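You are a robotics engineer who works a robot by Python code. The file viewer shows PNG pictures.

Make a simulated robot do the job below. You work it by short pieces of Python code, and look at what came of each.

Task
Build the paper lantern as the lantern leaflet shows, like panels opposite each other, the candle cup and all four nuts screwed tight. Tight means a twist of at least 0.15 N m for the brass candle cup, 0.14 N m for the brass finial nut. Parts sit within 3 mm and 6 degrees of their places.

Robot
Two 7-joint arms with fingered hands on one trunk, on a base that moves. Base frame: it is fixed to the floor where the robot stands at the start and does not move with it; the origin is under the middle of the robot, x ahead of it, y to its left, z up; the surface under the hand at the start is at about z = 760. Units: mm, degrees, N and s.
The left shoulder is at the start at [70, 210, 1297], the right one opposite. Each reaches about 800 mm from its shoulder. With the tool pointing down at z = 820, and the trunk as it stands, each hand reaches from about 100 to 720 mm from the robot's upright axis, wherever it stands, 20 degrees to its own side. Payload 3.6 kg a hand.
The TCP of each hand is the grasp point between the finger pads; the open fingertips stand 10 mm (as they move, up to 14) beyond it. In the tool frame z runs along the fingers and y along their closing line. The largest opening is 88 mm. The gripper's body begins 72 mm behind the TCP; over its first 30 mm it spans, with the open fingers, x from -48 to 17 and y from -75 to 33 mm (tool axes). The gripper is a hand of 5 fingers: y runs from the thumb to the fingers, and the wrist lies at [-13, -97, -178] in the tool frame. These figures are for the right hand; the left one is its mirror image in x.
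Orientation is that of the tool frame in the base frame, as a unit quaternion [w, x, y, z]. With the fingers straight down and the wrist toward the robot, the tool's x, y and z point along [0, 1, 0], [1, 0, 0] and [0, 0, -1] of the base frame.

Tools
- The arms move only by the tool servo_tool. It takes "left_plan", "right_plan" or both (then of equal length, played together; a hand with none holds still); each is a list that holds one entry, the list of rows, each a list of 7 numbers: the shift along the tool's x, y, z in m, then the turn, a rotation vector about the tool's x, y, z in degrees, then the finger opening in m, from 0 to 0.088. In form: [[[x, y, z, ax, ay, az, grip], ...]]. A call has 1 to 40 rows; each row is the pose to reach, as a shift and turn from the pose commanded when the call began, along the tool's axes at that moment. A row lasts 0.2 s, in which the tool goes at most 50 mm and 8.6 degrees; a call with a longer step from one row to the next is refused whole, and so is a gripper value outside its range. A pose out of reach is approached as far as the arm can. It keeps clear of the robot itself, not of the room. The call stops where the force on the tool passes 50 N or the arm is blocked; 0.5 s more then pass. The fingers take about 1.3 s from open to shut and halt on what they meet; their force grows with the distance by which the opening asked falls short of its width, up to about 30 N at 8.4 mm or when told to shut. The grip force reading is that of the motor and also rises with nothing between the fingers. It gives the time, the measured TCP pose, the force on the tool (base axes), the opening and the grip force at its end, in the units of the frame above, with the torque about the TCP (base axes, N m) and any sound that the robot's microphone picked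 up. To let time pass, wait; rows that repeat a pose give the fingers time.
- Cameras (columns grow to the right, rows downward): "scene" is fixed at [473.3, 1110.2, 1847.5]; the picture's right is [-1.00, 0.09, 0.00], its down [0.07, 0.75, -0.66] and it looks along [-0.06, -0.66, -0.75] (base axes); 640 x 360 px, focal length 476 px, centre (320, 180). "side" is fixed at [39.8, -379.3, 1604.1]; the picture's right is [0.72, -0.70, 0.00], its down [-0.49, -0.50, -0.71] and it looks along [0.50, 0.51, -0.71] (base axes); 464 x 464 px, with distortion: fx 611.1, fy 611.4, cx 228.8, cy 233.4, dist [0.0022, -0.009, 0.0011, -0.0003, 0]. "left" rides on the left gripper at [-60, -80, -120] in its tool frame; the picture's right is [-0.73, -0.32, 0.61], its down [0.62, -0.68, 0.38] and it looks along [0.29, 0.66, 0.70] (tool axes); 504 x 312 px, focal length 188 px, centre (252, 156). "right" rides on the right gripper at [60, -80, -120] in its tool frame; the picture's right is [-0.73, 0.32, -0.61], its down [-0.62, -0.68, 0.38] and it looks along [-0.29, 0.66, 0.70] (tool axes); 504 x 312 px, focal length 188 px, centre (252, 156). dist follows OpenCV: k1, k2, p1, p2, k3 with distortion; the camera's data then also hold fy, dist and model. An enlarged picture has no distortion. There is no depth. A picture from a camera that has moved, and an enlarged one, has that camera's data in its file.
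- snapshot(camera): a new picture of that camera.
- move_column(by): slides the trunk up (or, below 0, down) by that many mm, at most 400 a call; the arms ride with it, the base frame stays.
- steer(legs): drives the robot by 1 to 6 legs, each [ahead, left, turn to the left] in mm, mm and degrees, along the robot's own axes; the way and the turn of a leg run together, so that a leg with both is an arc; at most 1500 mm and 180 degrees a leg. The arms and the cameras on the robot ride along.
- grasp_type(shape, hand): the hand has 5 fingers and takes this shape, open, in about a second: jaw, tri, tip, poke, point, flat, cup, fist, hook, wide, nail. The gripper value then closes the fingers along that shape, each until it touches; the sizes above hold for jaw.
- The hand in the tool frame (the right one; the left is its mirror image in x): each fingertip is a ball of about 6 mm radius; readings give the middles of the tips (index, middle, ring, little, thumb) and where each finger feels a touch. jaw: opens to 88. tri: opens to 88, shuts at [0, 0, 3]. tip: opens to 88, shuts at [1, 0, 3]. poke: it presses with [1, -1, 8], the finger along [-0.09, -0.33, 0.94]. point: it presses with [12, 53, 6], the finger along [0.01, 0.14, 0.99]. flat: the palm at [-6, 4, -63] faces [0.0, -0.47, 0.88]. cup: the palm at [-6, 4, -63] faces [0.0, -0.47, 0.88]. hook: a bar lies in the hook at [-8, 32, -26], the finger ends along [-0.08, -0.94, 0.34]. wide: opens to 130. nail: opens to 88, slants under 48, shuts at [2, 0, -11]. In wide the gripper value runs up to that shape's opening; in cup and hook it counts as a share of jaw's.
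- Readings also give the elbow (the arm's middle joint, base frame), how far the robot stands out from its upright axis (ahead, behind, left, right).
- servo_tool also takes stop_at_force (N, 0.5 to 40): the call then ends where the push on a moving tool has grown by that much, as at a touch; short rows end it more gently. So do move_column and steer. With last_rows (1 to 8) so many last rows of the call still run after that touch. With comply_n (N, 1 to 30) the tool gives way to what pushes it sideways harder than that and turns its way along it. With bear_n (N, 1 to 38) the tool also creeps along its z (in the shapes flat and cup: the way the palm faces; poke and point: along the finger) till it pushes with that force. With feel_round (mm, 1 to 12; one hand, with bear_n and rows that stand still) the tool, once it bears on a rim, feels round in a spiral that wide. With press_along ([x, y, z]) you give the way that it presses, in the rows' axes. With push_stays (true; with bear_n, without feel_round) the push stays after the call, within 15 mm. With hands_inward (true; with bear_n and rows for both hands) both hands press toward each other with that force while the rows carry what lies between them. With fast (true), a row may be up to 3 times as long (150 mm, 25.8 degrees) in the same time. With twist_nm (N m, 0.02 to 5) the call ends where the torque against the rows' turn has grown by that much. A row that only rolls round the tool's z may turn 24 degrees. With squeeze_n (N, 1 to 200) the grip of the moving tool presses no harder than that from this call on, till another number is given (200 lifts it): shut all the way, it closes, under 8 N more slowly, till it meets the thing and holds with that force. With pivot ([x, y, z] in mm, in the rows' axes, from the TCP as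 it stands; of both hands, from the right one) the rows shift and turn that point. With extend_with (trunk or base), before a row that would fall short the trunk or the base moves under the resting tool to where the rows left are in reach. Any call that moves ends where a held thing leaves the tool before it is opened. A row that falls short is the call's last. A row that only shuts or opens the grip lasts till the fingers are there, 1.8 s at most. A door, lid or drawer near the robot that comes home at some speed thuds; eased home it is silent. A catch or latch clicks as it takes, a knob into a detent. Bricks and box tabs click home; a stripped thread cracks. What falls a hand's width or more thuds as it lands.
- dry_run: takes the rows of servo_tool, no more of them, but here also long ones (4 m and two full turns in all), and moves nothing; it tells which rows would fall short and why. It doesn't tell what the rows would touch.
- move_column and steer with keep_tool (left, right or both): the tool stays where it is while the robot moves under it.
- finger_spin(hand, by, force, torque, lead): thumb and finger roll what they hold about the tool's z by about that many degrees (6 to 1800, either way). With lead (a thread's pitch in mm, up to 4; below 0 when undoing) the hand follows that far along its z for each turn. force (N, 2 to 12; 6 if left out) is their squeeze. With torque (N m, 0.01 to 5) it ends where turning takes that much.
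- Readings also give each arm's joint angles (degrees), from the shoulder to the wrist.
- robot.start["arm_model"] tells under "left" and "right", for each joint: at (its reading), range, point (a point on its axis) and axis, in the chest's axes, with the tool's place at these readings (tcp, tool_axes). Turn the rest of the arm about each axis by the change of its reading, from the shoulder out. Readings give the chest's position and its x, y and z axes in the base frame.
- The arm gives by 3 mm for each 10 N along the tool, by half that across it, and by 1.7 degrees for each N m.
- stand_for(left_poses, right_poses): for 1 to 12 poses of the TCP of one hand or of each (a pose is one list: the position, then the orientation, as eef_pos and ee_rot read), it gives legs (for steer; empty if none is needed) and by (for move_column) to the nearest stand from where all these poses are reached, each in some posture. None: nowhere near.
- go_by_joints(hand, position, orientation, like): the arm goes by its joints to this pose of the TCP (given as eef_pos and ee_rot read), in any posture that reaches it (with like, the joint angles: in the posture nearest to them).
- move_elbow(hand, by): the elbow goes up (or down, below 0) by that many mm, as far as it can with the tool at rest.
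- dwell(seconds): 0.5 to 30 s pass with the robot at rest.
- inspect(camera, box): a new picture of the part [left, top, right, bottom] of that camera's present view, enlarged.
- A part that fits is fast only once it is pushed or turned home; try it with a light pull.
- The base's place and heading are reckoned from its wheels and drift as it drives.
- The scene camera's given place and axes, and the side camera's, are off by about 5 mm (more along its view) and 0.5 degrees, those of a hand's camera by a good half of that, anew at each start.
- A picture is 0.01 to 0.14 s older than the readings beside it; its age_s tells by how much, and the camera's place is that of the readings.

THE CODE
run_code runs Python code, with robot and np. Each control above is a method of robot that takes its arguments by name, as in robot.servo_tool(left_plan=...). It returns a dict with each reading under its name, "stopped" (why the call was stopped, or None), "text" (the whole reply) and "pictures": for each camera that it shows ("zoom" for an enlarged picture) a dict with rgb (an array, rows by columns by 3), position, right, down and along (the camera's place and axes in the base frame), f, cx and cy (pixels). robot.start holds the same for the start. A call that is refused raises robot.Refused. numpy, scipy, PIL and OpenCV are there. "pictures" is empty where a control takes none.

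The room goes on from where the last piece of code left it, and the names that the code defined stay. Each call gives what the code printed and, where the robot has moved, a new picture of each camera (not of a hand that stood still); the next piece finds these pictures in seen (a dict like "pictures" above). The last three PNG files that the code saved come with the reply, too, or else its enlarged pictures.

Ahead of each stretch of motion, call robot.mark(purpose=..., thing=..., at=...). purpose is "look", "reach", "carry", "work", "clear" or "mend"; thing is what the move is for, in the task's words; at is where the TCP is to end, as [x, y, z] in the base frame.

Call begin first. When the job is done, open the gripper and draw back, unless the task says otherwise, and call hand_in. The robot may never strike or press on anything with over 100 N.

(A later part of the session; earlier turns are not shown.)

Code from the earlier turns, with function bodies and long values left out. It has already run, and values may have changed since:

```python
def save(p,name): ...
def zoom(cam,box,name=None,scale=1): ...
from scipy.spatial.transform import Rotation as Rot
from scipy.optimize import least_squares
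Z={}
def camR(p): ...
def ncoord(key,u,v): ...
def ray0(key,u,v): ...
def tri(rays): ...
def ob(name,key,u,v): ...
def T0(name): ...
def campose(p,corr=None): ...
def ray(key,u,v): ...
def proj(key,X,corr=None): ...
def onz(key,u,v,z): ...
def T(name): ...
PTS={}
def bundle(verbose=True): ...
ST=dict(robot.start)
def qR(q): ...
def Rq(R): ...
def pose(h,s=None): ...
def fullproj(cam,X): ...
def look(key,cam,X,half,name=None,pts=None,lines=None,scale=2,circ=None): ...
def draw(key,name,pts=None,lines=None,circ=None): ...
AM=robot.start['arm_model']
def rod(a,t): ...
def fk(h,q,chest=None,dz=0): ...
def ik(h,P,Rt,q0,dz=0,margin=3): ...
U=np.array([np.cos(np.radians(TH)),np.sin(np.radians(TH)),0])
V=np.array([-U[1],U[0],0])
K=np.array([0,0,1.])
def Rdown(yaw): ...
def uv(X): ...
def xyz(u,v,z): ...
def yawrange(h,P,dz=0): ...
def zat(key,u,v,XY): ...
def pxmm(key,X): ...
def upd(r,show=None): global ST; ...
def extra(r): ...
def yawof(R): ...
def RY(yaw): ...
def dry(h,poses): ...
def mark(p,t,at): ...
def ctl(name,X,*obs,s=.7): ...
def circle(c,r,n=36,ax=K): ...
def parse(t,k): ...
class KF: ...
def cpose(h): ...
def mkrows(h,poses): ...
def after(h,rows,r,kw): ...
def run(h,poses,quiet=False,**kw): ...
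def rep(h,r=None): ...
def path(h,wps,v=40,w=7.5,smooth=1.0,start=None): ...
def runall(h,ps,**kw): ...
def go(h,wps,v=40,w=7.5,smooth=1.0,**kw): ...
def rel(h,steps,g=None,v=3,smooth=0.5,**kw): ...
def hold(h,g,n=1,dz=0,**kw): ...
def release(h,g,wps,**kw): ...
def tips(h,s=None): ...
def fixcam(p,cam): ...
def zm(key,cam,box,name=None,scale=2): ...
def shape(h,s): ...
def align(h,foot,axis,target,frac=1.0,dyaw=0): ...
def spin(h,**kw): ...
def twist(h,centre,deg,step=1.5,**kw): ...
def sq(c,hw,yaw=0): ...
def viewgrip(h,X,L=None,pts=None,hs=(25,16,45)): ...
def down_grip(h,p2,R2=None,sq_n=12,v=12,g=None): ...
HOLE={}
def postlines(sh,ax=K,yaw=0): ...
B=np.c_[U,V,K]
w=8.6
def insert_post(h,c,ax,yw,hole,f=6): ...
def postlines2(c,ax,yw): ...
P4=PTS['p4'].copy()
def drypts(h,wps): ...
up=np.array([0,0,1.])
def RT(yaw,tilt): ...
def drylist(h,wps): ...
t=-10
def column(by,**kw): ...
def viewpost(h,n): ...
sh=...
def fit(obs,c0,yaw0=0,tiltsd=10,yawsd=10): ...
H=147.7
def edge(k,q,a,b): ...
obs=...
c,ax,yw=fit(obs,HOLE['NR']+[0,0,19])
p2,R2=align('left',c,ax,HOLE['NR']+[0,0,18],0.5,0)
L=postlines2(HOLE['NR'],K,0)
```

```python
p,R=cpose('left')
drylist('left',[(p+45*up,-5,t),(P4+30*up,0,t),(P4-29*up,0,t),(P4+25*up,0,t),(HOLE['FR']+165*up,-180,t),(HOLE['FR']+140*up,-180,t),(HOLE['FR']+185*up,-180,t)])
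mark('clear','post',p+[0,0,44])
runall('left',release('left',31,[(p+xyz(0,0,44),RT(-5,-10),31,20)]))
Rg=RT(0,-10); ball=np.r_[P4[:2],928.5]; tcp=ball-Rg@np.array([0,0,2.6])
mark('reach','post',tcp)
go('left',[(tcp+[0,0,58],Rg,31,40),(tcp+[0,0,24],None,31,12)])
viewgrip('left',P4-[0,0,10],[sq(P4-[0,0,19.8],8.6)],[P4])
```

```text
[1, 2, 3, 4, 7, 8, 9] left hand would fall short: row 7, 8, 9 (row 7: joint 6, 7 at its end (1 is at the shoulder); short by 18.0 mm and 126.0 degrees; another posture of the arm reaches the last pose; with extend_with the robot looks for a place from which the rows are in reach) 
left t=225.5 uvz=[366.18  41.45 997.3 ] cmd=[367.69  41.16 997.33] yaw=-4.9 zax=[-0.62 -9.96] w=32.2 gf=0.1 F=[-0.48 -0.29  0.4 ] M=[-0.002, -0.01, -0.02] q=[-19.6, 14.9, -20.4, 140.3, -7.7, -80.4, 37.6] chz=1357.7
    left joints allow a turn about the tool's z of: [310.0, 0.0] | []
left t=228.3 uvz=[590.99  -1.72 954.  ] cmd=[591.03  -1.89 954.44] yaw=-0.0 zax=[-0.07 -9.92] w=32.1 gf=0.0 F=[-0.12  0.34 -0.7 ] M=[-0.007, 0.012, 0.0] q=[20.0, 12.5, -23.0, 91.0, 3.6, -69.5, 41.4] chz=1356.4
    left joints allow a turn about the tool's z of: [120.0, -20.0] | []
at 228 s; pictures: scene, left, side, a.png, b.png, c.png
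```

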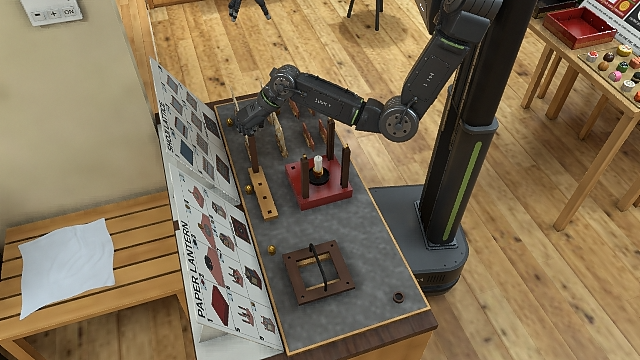

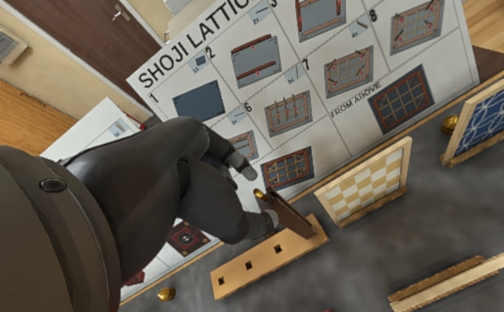

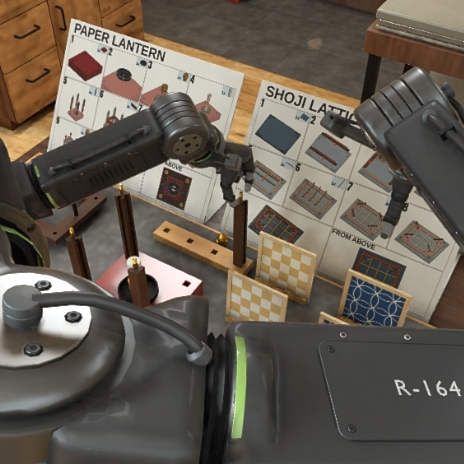

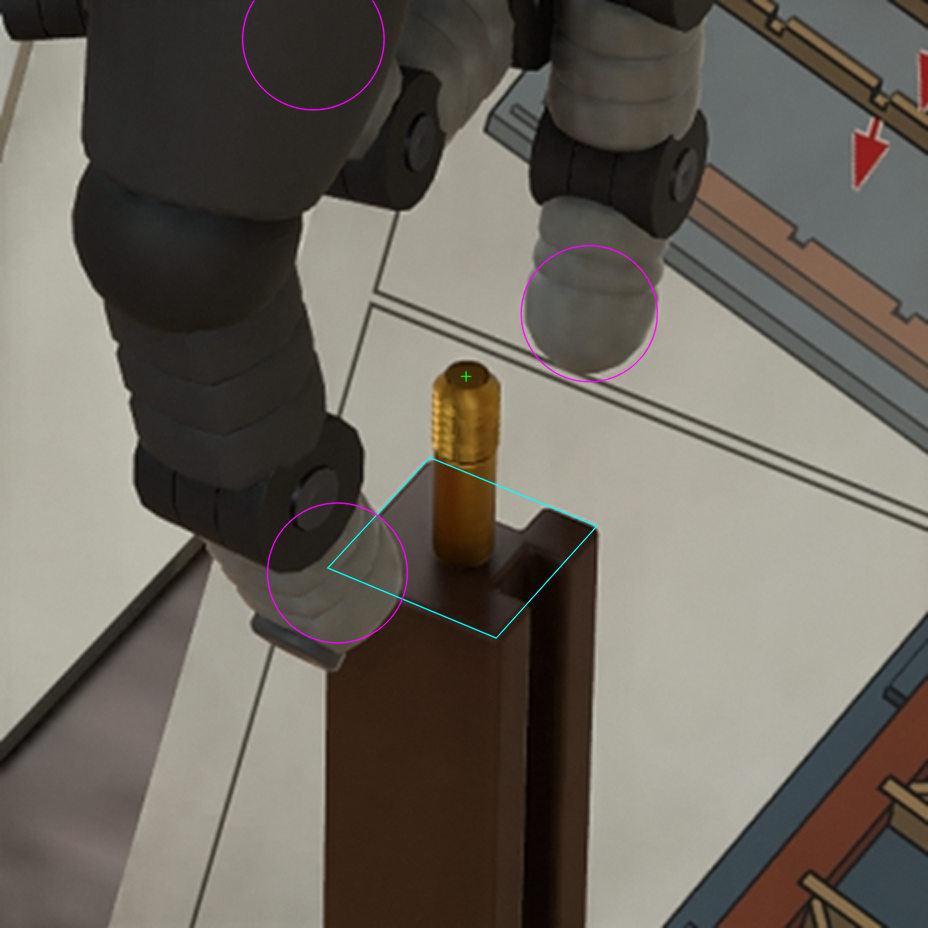

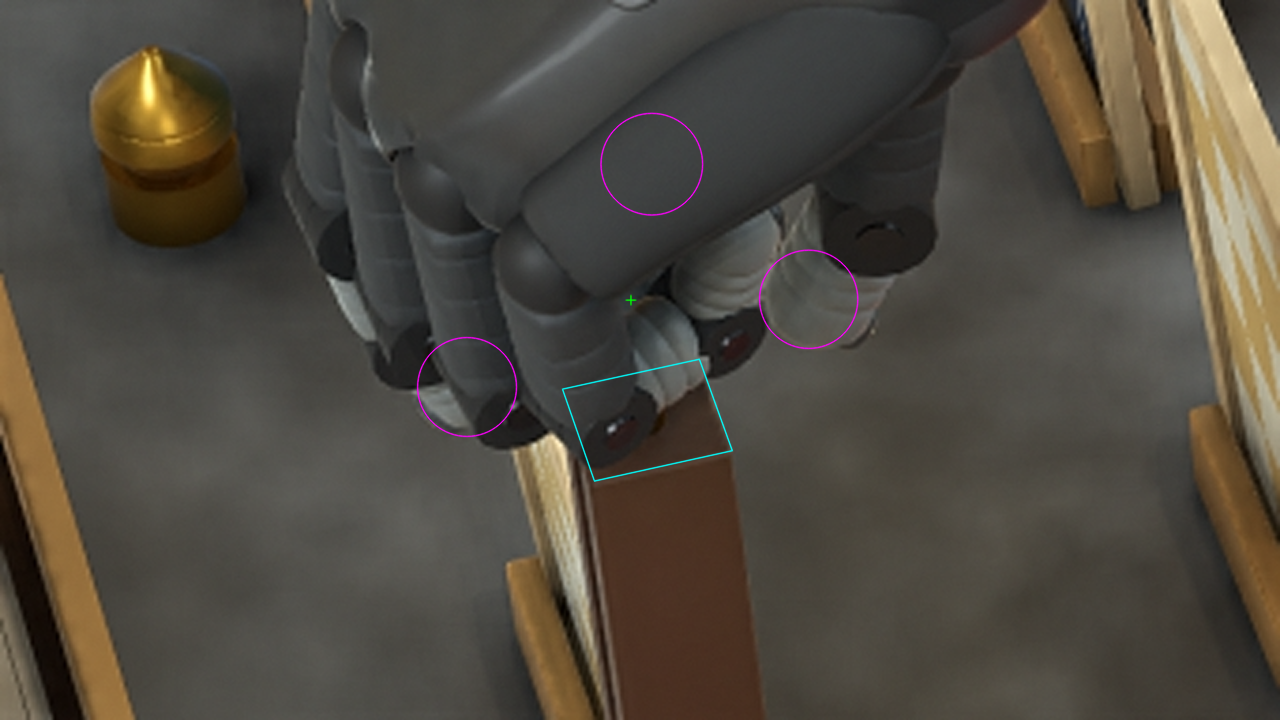

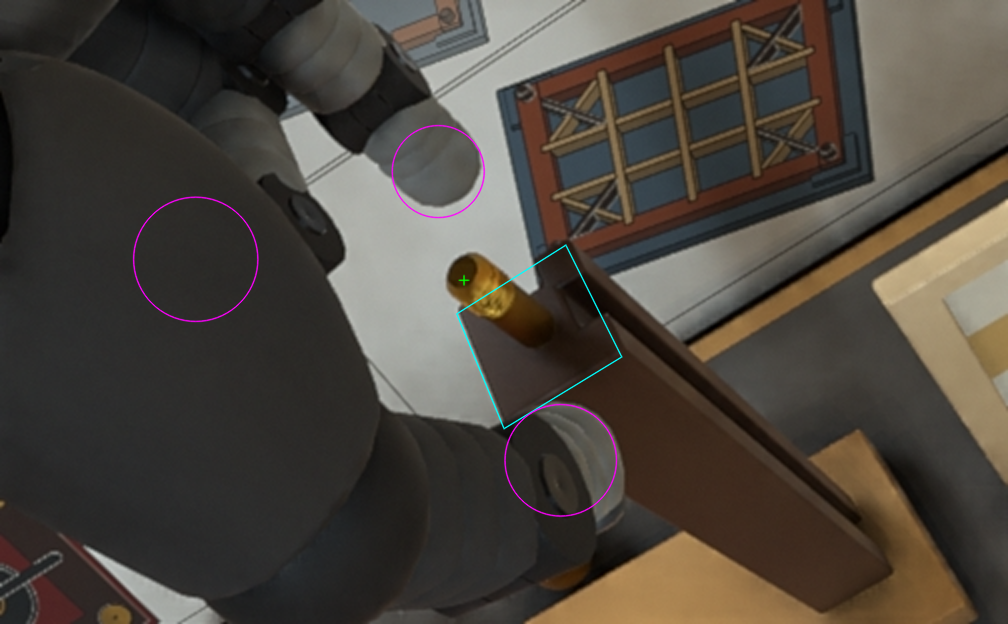

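```python
def dryfine(h,wps,step=12):
    ps=[];p,R=cpose(h);y=yawof(R);idx=[];t0=wps[0][2]
    for P,yw,t in wps:
        n=max(1,int(np.ceil(abs(yw-y)/step)))
        for i in range(1,n+1): ps.append((p+(P-p)*i/n,RT(y+(yw-y)*i/n,t0+(t-t0)*i/n),30))
        p,y,t0=P,yw,t; idx.append(len(ps))
    r=robot.dry_run(**{h+'_plan':[mkrows(h,ps)]}); print(idx,extra(r).split('| '+h+' fingertips')[0]); return r
for t in(-10,-5,0):
    print('tilt',t)
    dryfine('left',[(P4-27*up,0,t),(P4+25*up,0,t),(HOLE['FR']+165*up,-180,t),(HOLE['FR']+140*up,-180,t)])
    dryfine('left',[(P4-27*up,0,t),(P4+25*up,0,t),(HOLE['FR']+165*up,-60,t),(HOLE['FR']+165*up,-180,t),(HOLE['FR']+140*up,-180,t)])
def best(h,P,Rt,dz=0,n=25,seed=0):
    rg=np.array(AM[h]['range']);rs=np.random.RandomState(seed);out=[]
    for m in(1,4,8,15):
        ok=None
        for i in range(n):
            q,e=ik(h,P,Rt,rg[:,0]+rs.rand(7)*(rg[:,1]-rg[:,0]),dz,margin=m)
            if e<2e-3: ok=q;break
        if ok is None: break
        out=[m,np.round(ok)]
    return out
for dz in(-60,0,45):
  for t in(-10,-5,0): print(dz,t,best('left',HOLE['FR']+163*up,RT(-180,t),dz,n=10))
```

```text
tilt -10
[1, 2, 17, 18] every row is in reach 
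[1, 2, 7, 17, 18] every row is in reach 
tilt -5
[1, 2, 17, 18] every row is in reach 
[1, 2, 7, 17, 18] every row is in reach 
tilt 0
[1, 2, 17, 18] every row is in reach 
[1, 2, 7, 17, 18] every row is in reach 
-60 -10 [1, array([ 101.,   12., -145.,   70.,  -30.,   80.,   45.])]
-60 -5 [1, array([ 102.,   15., -145.,   73.,  -29.,   77.,   41.])]
-60 0 [4, array([  99.,   21., -137.,   75.,  145.,  -77., -138.])]
0 -10 [1, array([  92.,   10., -145.,   62.,  -32.,   78.,   42.])]
0 -5 [4, array([  90.,   16., -138.,   65.,  142.,  -77., -138.])]
0 0 [4, array([  88.,   21., -130.,   67.,  137.,  -77., -139.])]
45 -10 [1, array([  84.,    7., -145.,   53.,  -33.,   78.,   39.])]
45 -5 [4, array([  82.,   13., -136.,   56.,  140.,  -77., -141.])]
45 0 [8, array([  84.,   15., -139.,   59.,  145.,  -73., -146.])]
at 228 s; pictures: scene, side
```

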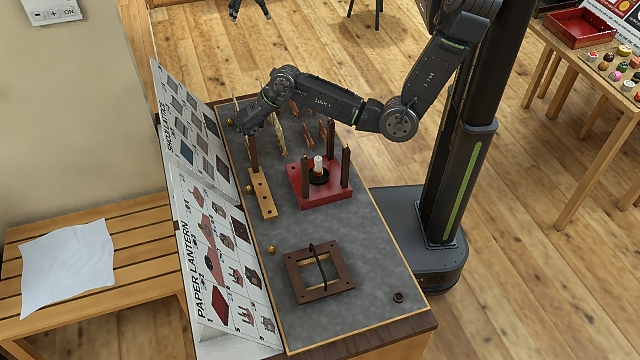

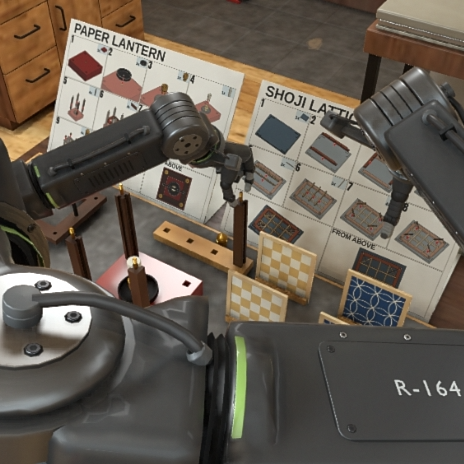

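```python
t=-5
Rg=RT(0,t); ball=np.r_[P4[:2],930]; tcp=ball-Rg@np.array([0,0,2.6])
ps=path('left',[(tcp+[0,0,12],Rg,31,8),(tcp,None,31,8)],w=5,smooth=0.6); ps.append((ps[-1][0],ps[-1][1],0))
run('left',ps,squeeze_n=12);print(ST['left_fingertips'])
p,R=cpose('left'); POFF=R.T@(np.r_[P4[:2],790.0]-p); PAX=R.T@K
Rt=RT(-180,t); tg=HOLE['FR']+[0,0,22]-Rt@POFF
ps=path('left',[(p+[0,0,24],None,0,8),(p+[0,0,52],RT(-8,t),0,20),((p+tg)/2+[0,0,30],RT(-90,t),0),(tg+[0,0,6],Rt,0),(tg,None,0,8)],w=8);r=dry('left',ps)
look('f1','side',P4-[0,0,20],25,'a.png')
```

```text
left t=231.1 uvz=[590.7   -2.48 934.1 ] cmd=[590.98  -2.33 933.09] yaw=-0.0 zax=[-0.   -5.06] w=10.5 gf=5.9 F=[-1.11 -0.75 -0.3 ] M=[0.005, -0.022, 0.0] q=[20.8, 11.2, -25.4, 86.8, -1.1, -69.1, 42.1] chz=1356.4
    left joints allow a turn about the tool's z of: [120.0, -30.0] | ['left_touch: [[-1.4, 6.7, 3.0], -, -, -, [0.7, -7.7, 1.8]]']
[[-1.0, 8.6, 3.6], [7.6, -3.1, -45.9], [20.0, -5.9, -49.9], [30.2, -6.7, -55.7], [0.0, -12.8, 2.1]]
dry 29 : every row is in reach | left fingertips at the last pose, as now bent (base frame): [[453.0, 154.0, 973.0], [467.0, 145.0, 1020.0], [473.0, 133.0, 1025.0], [477.0, 123.0, 1029.0], [474.0, 158.0, 974.0]]
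at 231 s; pictures: scene, left, side, a.png
```

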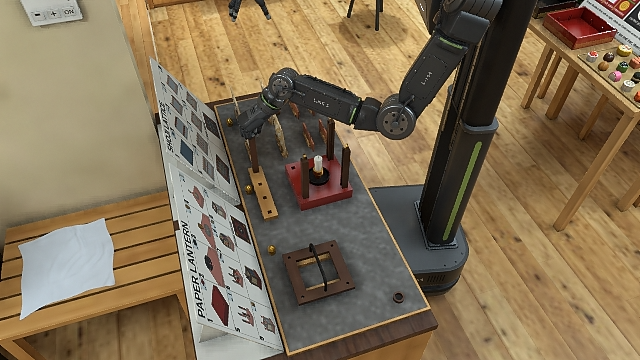

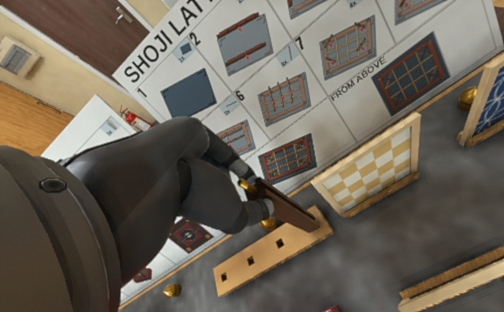

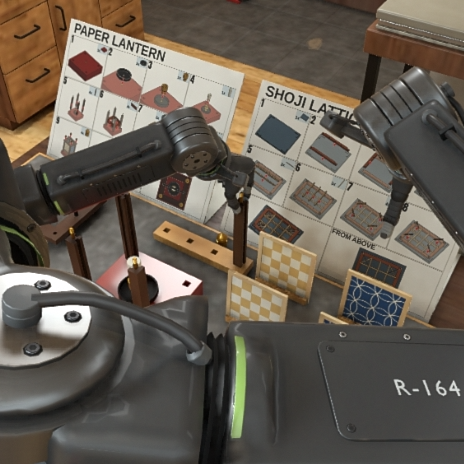

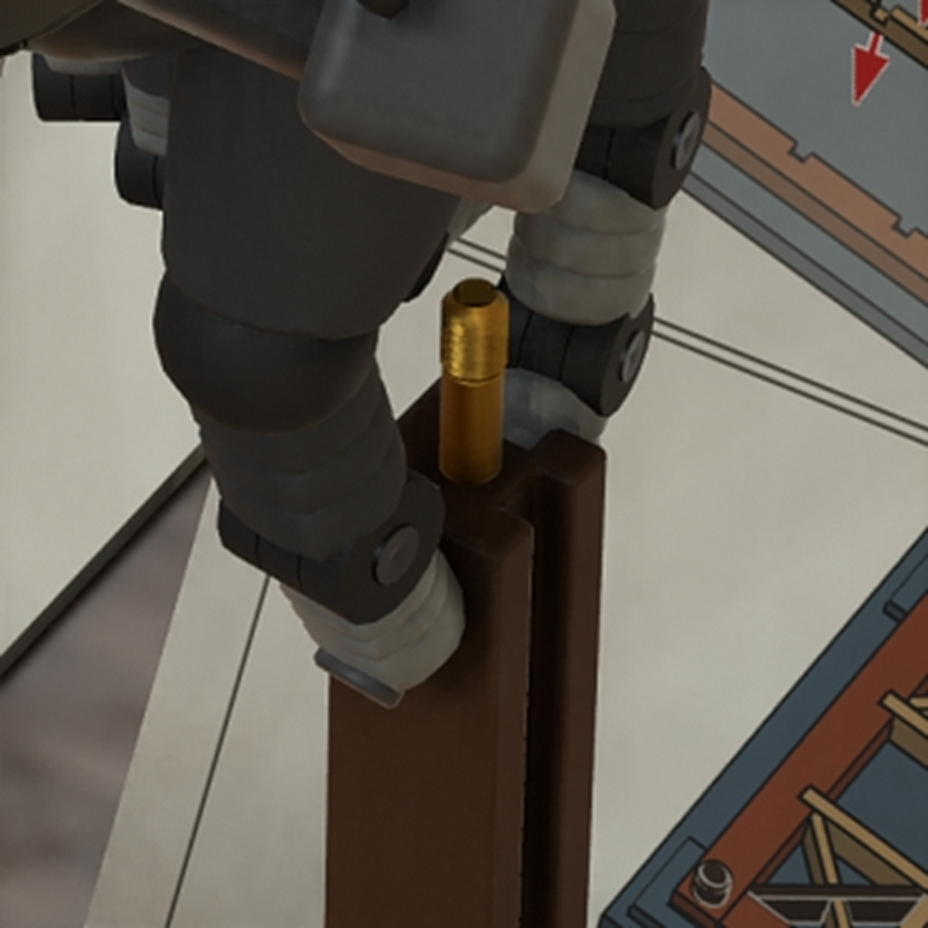

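```python
mark('carry','post',tg-[0,0,22])
runall('left',ps); sh=viewpost('left','FR')
```

```text
left t=237.5 uvz=[484.3   39.62 975.  ] cmd=[484.74  39.55 976.19] yaw=180.0 zax=[0.03 5.01] w=11.2 gf=6.0 F=[-0.07  0.12  0.6 ] M=[0.015, -0.024, 0.02] q=[85.8, 20.0, -126.7, 66.0, 131.4, -80.9, -132.9] chz=1358.1
    left joints allow a turn about the tool's z of: [20.0, -90.0] | ['left_touch: [[-0.9, 7.6, 2.8], -, -, -, [-1.4, -7.8, 1.5]]']
at 237 s; pictures: scene, left, side, a.png, b.png, c.png
```

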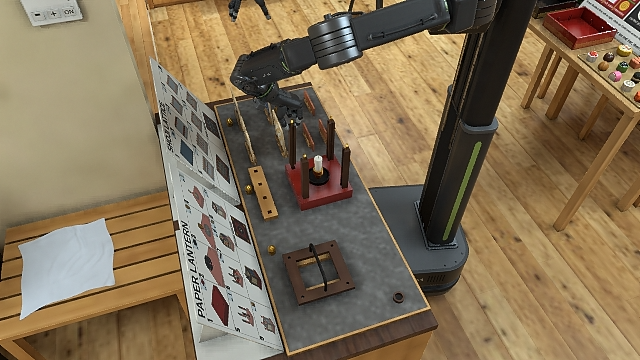

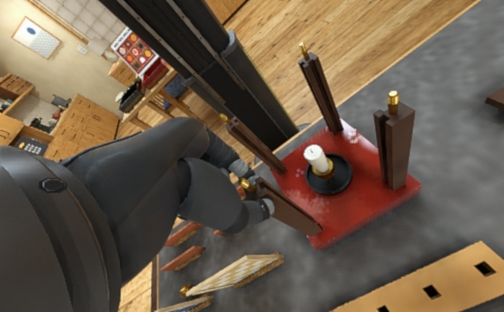

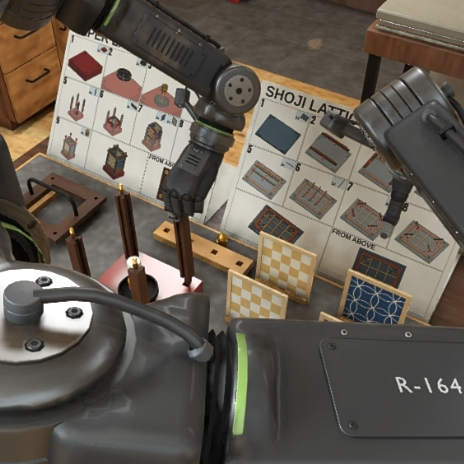

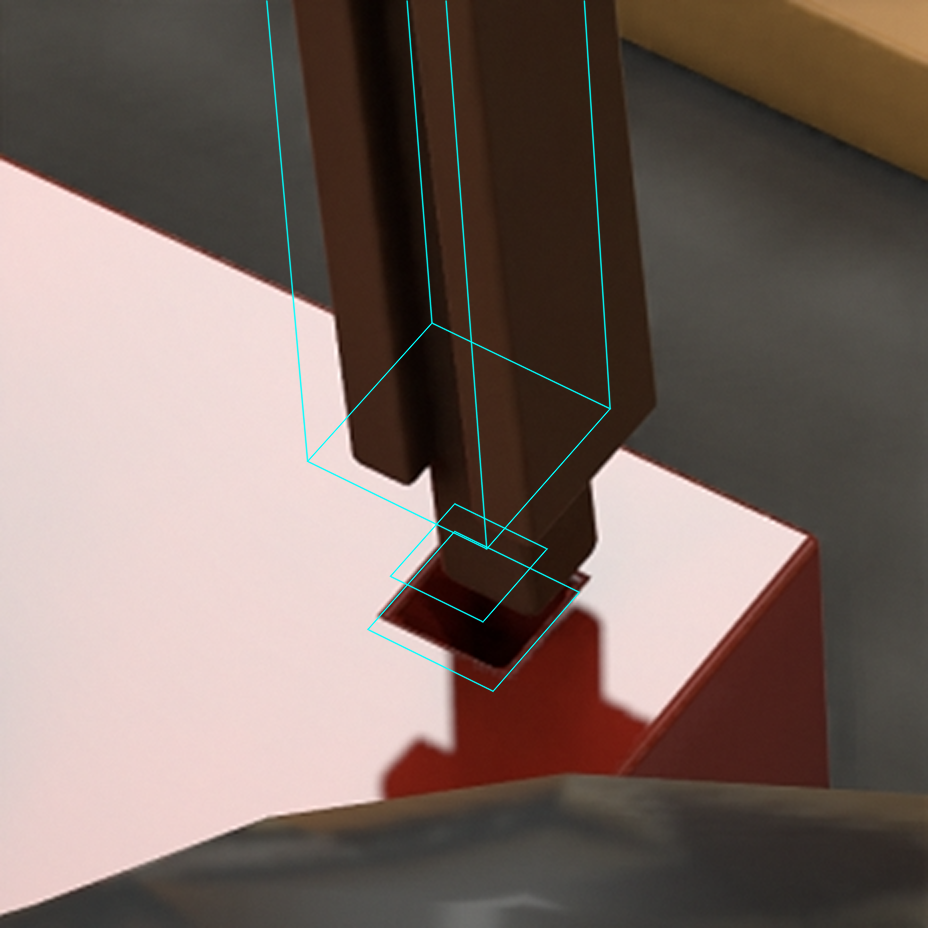

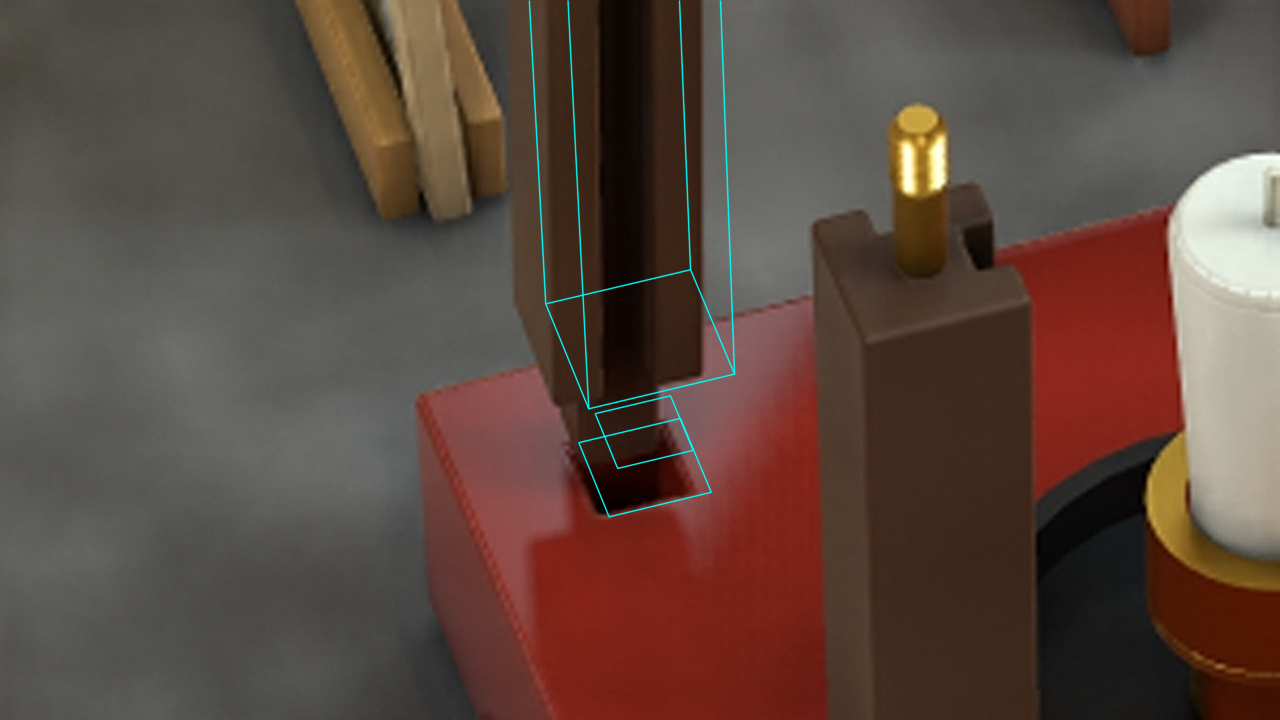

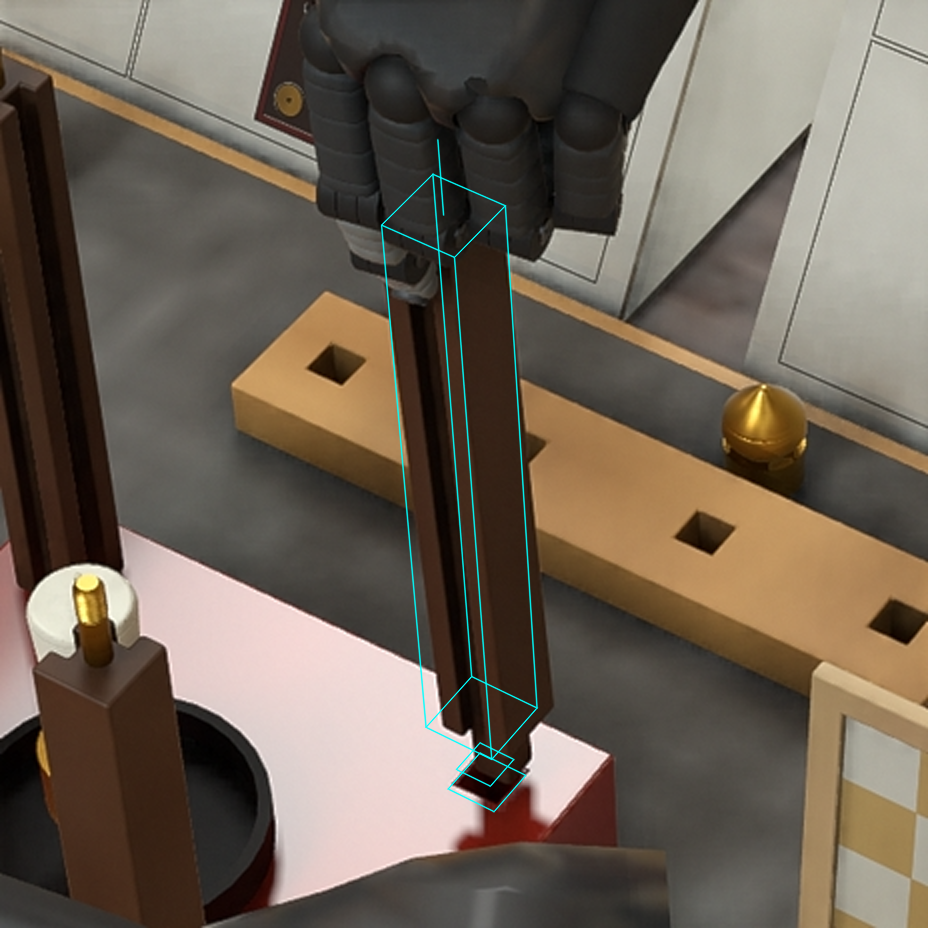

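```python
hFR=onz('f1',484,597,811.6);print(uv(hFR),uv(HOLE['FR']),uv(onz('f2',634,466,811.6)))
obs=[('f1',(353,458),(-w,w,0)),('f1',(657,404),(w,-w,0)),('f1',(597,545),(4.5,-4.5,-15.5)),('f1',(443,573),(-4.5,4.5,-15.5)),('f2',(514,300),(w,-w,0)),('f2',(554,403),(w,w,0)),('f2',(702,373),(-w,w,0)),
 edge('f1',(293,5),-1,1),edge('f1',(615,5),1,-1),edge('f2',(509,5),1,-1),edge('f2',(703,5),-1,1),edge('f4',(389,300),-1,1),edge('f4',(508,265),1,-1)]
c,ax,yw=fit(obs,sh)
HOLE['FR']=hFR
ten=c-ax*15.5; p,R=cpose('left'); d1=hFR+[0,0,1.5]-ten
grip=c+ax*140; d2=hFR+[0,0,140]-grip
print(uv(d1),uv(d2))
ps=path('left',[(p+d1,None,0,2),(p+d1-[0,0,5],None,0,2),(p+d2+[0,0,5],None,0,2.5),(p+d2-[0,0,3],None,0,3)],smooth=0.4);r=dry('left',ps)
if 'every row' in r['text']:
    run('left',ps,stop_at_force=4);print((p+d2)[2])
L=postlines2(HOLE['FR'],K,0)
look('f2','scene',HOLE['FR']+[0,0,18],14,'a.png',lines=L);look('f4','side',HOLE['FR']+[0,0,70],50,'b.png',lines=L)
```

```text
[486.43  39.57 811.6 ] [484.79  39.44 811.6 ] [485.92  38.82 811.6 ]
fit [487.67  37.11 832.14] lean [-1.23  1.22] yaw -0.8 sd [0.12 0.14 0.19 0.27 0.31 0.69] res [0.2 0.  0.2 0.1 0.3 0.4 0.2 0.2 0.  0.1 0.1 0.2 0.1]
[-1.58  2.79 -3.55] [  1.76  -0.53 -20.48]
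dry 12 : every row is in reach | left fingertips at the last pose, as now bent (base frame): [[455.0, 154.0, 950.0], [468.0, 144.0, 1001.0], [473.0, 131.0, 1006.0], [476.0, 121.0, 1009.0], [476.0, 159.0, 951.0]]
   (pose differs from commanded) [ 2.38 -0.43  2.78] [ 0.11 -0.02  0.01]
left t=240.7 uvz=[488.89  38.59 955.5 ] cmd=[488.85  38.59 955.45] yaw=180.0 zax=[0.05 5.1 ] w=11.2 gf=7.4 F=[ 0.15 -0.24 -0.7 ] M=[0.039, 0.032, 0.01] q=[83.7, 18.0, -127.8, 61.7, 132.3, -80.6, -135.2] chz=1355.6
    left joints allow a turn about the tool's z of: [20.0, -90.0] | stopped in row 12 (left hand): the force on the tool changed by as much as was asked; the commanded pose now lies on the row's line, as far along as the tool got | ['left_touch: [[-1.6, 8.3, 3.6], -, -, -, [-1.0, -8.4, 2.0]]']
955.7170054113816
at 241 s; pictures: scene, left, side, a.png, b.png
```

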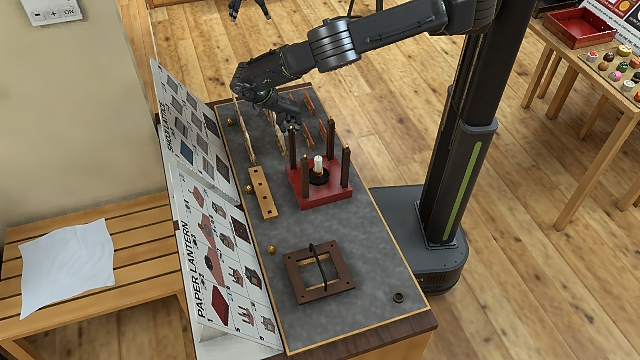

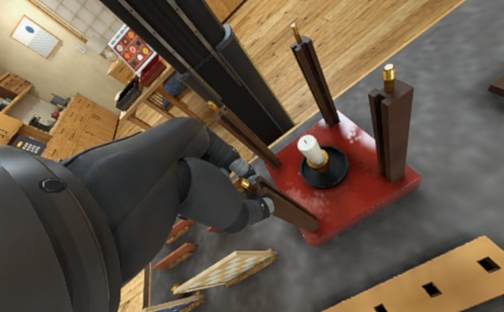

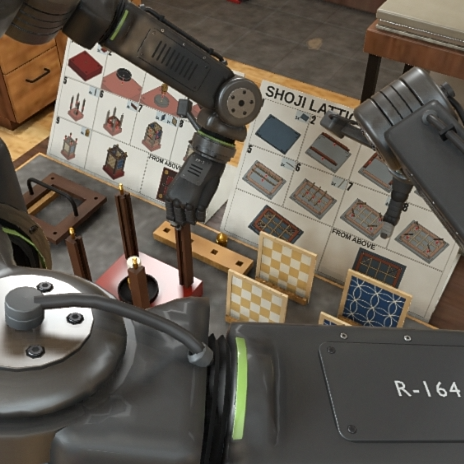

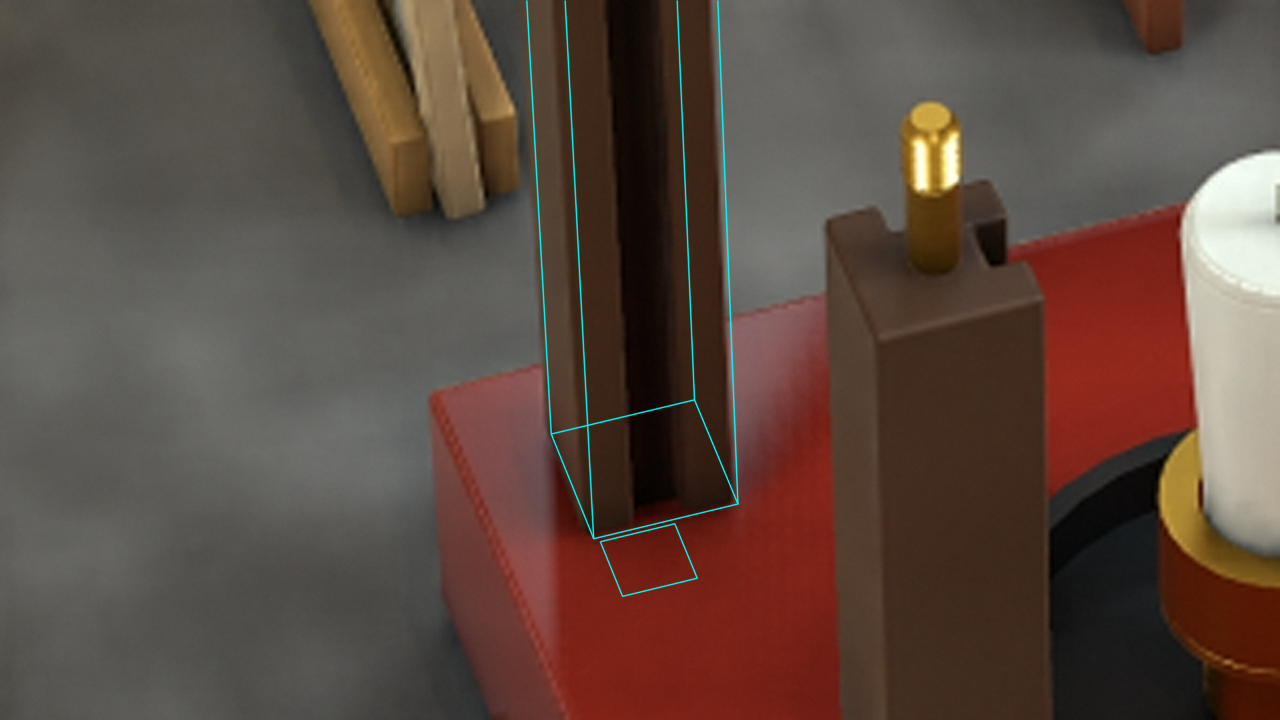

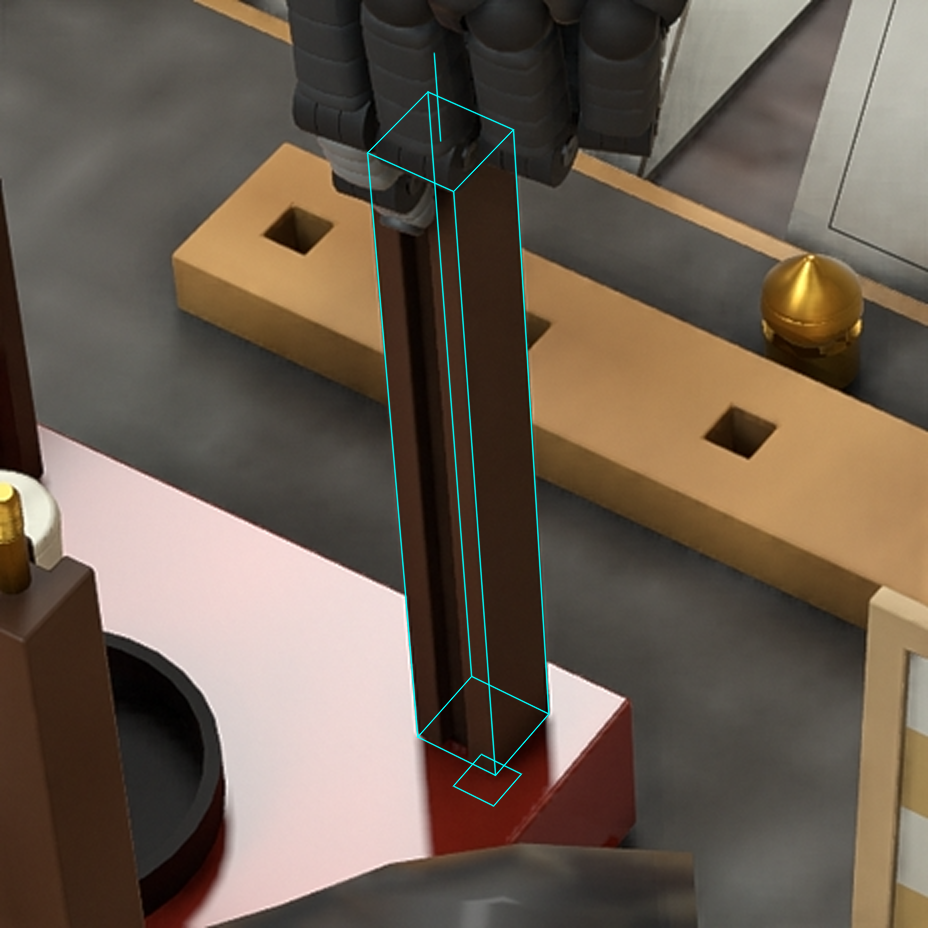

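```python
SK={}
for n,a,b,bt in [('fr',(422,42),(513,236),(514,311)),('nr',(577,10),(673,196),(673,276)),('fl',(565,346),(667,567),(667,641)),('nl',(729,310),(838,527),(836,602))]:
    bb=onz('c_sk',*bt,774); zt=zat('c_sk',*b,bb)[2]
    A=onz('c_sk',*a,807.3);Bq=onz('c_sk',*b,807.3);SK[n]=(A+Bq)/2;print(n,uv(A),uv(Bq),uv(bb),zt)
print(uv(PTS['S1L']),uv(PTS['S1R']))
CEN=xyz(428,97,811.6)
SIDE={'N':CEN-57.75*U,'F':CEN+57.75*U,'L':CEN+57.75*V,'R':CEN-57.75*V}
def margin(h,P,Rt,dz):
    rg=np.array(AM[h]['range']);rs=np.random.RandomState(1);out=0
    for m in(1,6,15):
        ok=False
        for i in range(6):
            q0=ST[h+'_joint angles'] if i==0 else rg[:,0]+rs.rand(7)*(rg[:,1]-rg[:,0])
            q,e=ik(h,P,Rt,q0,dz,margin=m)
            if e<2e-3: ok=True;break
        if not ok: break
        out=m
    return out
import time;t0=time.time()
for h,ys in(('left',{'N':[0],'F':[0,180],'L':[-90],'R':[-90]}),('right',{'N':[0],'F':[0,180],'L':[90],'R':[90]})):
    for s in SIDE:
        for y in ys[s]:
            print(h,s,y,[[margin(h,SIDE[s]+z*up,RY(y),dz) for z in(180,30)] for dz in(-60,0)])
    for n in SK: print(h,n,[[margin(h,SK[n]-10*up,RY(y),dz) for y in(0,180)] for dz in(-60,0)])
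print(time.time()-t0)
```

```text
fr [ 396.29 -304.45  807.3 ] [ 396.38 -200.17  807.3 ] [ 396.39 -201.8   774.  ] 805.9663162058598
nr [ 341.71 -304.68  807.3 ] [ 341.19 -202.94  807.3 ] [ 341.48 -202.03  774.  ] 808.1003541534715
fl [ 396.31 -144.6   807.3 ] [396.89 -40.25 807.3 ] [396.39 -41.82 774.  ] 805.6857642813461
nl [ 341.75 -144.63  807.3 ] [342.05 -40.48 807.3 ] [341.41 -41.59 774.  ] 806.0844356936357
[ 396.61 -199.63  807.98] [ 396.83 -303.    808.71]
left N 0 [[0, 15], [1, 15]]
left F 0 [[6, 15], [6, 6]]
left F 180 [[1, 6], [6, 6]]
left L -90 [[15, 15], [15, 15]]
left R -90 [[15, 15], [15, 15]]
left fr [[1, 0], [0, 0]]
left nr [[1, 0], [0, 0]]
left fl [[6, 6], [15, 0]]
left nl [[6, 15], [15, 15]]
right N 0 [[1, 6], [1, 6]]
right F 0 [[6, 6], [6, 0]]
right F 180 [[0, 0], [0, 0]]
right L 90 [[6, 1], [6, 0]]
right R 90 [[15, 15], [15, 15]]
right fr [[15, 1], [15, 0]]
right nr [[15, 1], [15, 1]]
right fl [[15, 1], [15, 0]]
right nl [[15, 1], [15, 0]]
5.252024412155151
at 241 s; pictures: none, as the robot has not moved
```

```python
SK={'fr':xyz(396.5,-252,807),'nr':xyz(341.6,-252.5,807),'fl':xyz(396.5,-92.4,807),'nl':xyz(341.7,-92.5,807)}
def tcp_for(h,centre,yaw,z,off=14):
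    x=RY(yaw)[:,0]; return np.r_[(centre-x*(off if h=='left' else -off))[:2],z]
def dryseq(h,wps,step=12,y0=None):
    ps=[];p,R=cpose(h);y=yawof(R) if y0 is None else y0;idx=[];t0=wps[0][2]
    for P,yw,t in wps:
        n=max(1,int(np.ceil(abs(yw-y)/step)),int(np.ceil(np.linalg.norm(P-p)/110)))
        for i in range(1,n+1): ps.append((p+(P-p)*i/n,RT(y+(yw-y)*i/n,t0+(t-t0)*i/n),30))
        p,y,t0=P,yw,t; idx.append(len(ps))
    r=robot.dry_run(**{h+'_plan':[mkrows(h,ps)]}); print(idx,extra(r).split('| '+h+' fingertips')[0]); return r
p,R=cpose('left')
A=lambda n,y,z:(tcp_for('left',SK[n],y,z),y,0)
S=lambda s,y,z:(tcp_for('left',SIDE[s],y,z),y,0)
seq=[(p+45*up,-180,0),A('nl',-180,940),A('nl',-180,800),A('nl',-180,900),(xyz(440,-20,1020),-180,0),S('F',-180,1020),S('F',-180,838),S('F',-180,1000)]
dryseq('left',seq,y0=-180)
dryseq('left',seq+[A('fl',-180,950),A('fl',-180,800)],y0=-180)
dryseq('left',seq+[A('fl',0,950),A('fl',0,800)],y0=-180,step=15)
for nm,(P,y,t_) in [('nl',A('nl',-180,800)),('F',S('F',-180,838)),('fl',A('fl',-180,800))]:
    q,e=ik('left',P,RY(y),ST['left_joint angles'],0,margin=1); pts=fk('left',q)[2]; print(nm,np.round(q),e,'elbow',uv(pts[3]),'wrist',uv(pts[5]))
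```

```text
[1, 3, 5, 6, 8, 10, 12, 14] every row is in reach 
[1, 3, 5, 6, 8, 10, 12, 14, 16, 18] every row is in reach 
[1, 3, 5, 6, 8, 10, 12, 14, 26, 28] every row is in reach 
nl [  61.   -1. -128.   50.  129.  -61. -130.] 3.3608624670666926e-05 elbow [ 363.27   96.25 1189.88] wrist [438.48 -91.11 977.97]
F [  66.   19. -127.   41.  132.  -76. -156.] 0.000557392398429313 elbow [ 395.59  196.61 1218.8 ] wrist [ 582.43   98.35 1016.07]
fl [  55.  -10. -126.   20.  132.  -76. -145.] 0.000506018676964015 elbow [ 327.72   57.26 1168.64] wrist [493.18 -90.95 978.06]
at 241 s; pictures: scene, side
```

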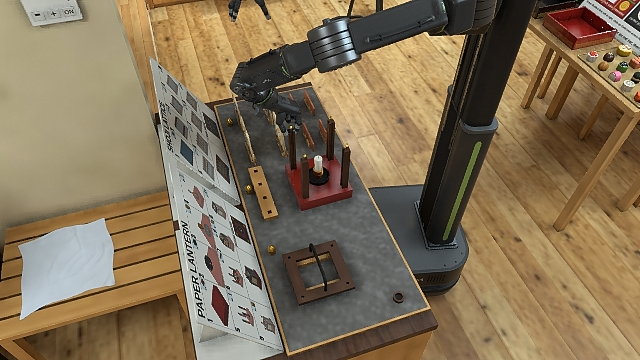

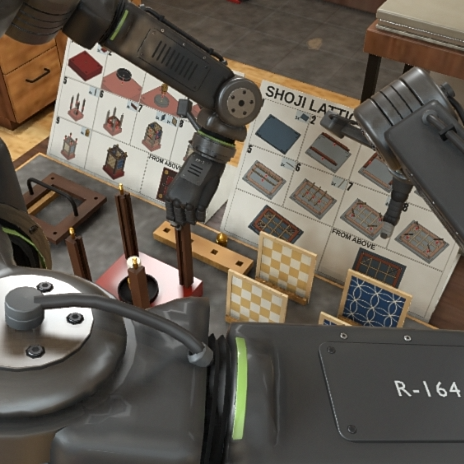

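```python
p,R=cpose('left')
mark('clear','post',p+[0,0,44])
runall('left',release('left',30,[(p+xyz(0,0,44),RY(-180),30,20)]))
g=tcp_for('left',SK['nl'],-180,800)
mark('reach','skirt board',g)
shape('left','tri')
go('left',[(xyz(440,-30,1000),RY(-180),50,35),(g+[0,0,110],None,26,35),(g+[0,0,24],None,26,20)])
def board(c,yaw=0,Lh=52,Hh=33,T=2.5):
    D=B@rod(K,np.radians(yaw)); f=lambda z:[c+D@np.array([a*T,b*Lh,z]) for a,b in[(1,1),(1,-1),(-1,-1),(-1,1),(1,1)]]
    a=f(0);b=f(-Hh); return [a,b]+[[x,y] for x,y in zip(a[:4],b[:4])]
cs=[(t_,6) for t_ in tips('left')[[0,1,4]]]
look('f2','scene',SK['nl'],25,'a.png',lines=board(SK['nl']),circ=cs);look('f3','left',SK['nl'],80,'b.png',lines=board(SK['nl']),circ=cs)
look('s_tops','side',CEN+[0,0,160],62,'c.png')
```

```text
left t=243.2 uvz=[ 488.62   38.34 1000.3 ] cmd=[488.72  38.48 999.88] yaw=180.0 zax=[ 0.03 -0.03] w=33.0 gf=0.1 F=[-0.24 -0.97  0.1 ] M=[0.022, 0.005, -0.02] q=[88.9, 24.7, -124.2, 71.4, 132.3, -80.4, -134.3] chz=1355.7
    left joints allow a turn about the tool's z of: [50.0, -100.0] | []
left tri 77.5 [[-6.9, 49.3, 2.4], [7.6, 43.2, 3.0], [21.1, -4.9, -46.8], [31.4, -7.0, -52.9], [0.0, -49.7, 0.9]]
left t=247.5 uvz=[340.49 -77.36 821.8 ] cmd=[341.19 -77.84 823.06] yaw=179.9 zax=[0.02 0.03] w=24.9 gf=0.1 F=[-0.51  0.44  0.  ] M=[-0.017, -0.027, -0.01] q=[60.3, 5.2, -117.4, 59.5, 116.1, -64.4, -122.1] chz=1354.7
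    left joints allow a turn about the tool's z of: [90.0, -70.0] | []
at 247 s; pictures: scene, left, side, a.png, b.png, c.png
```

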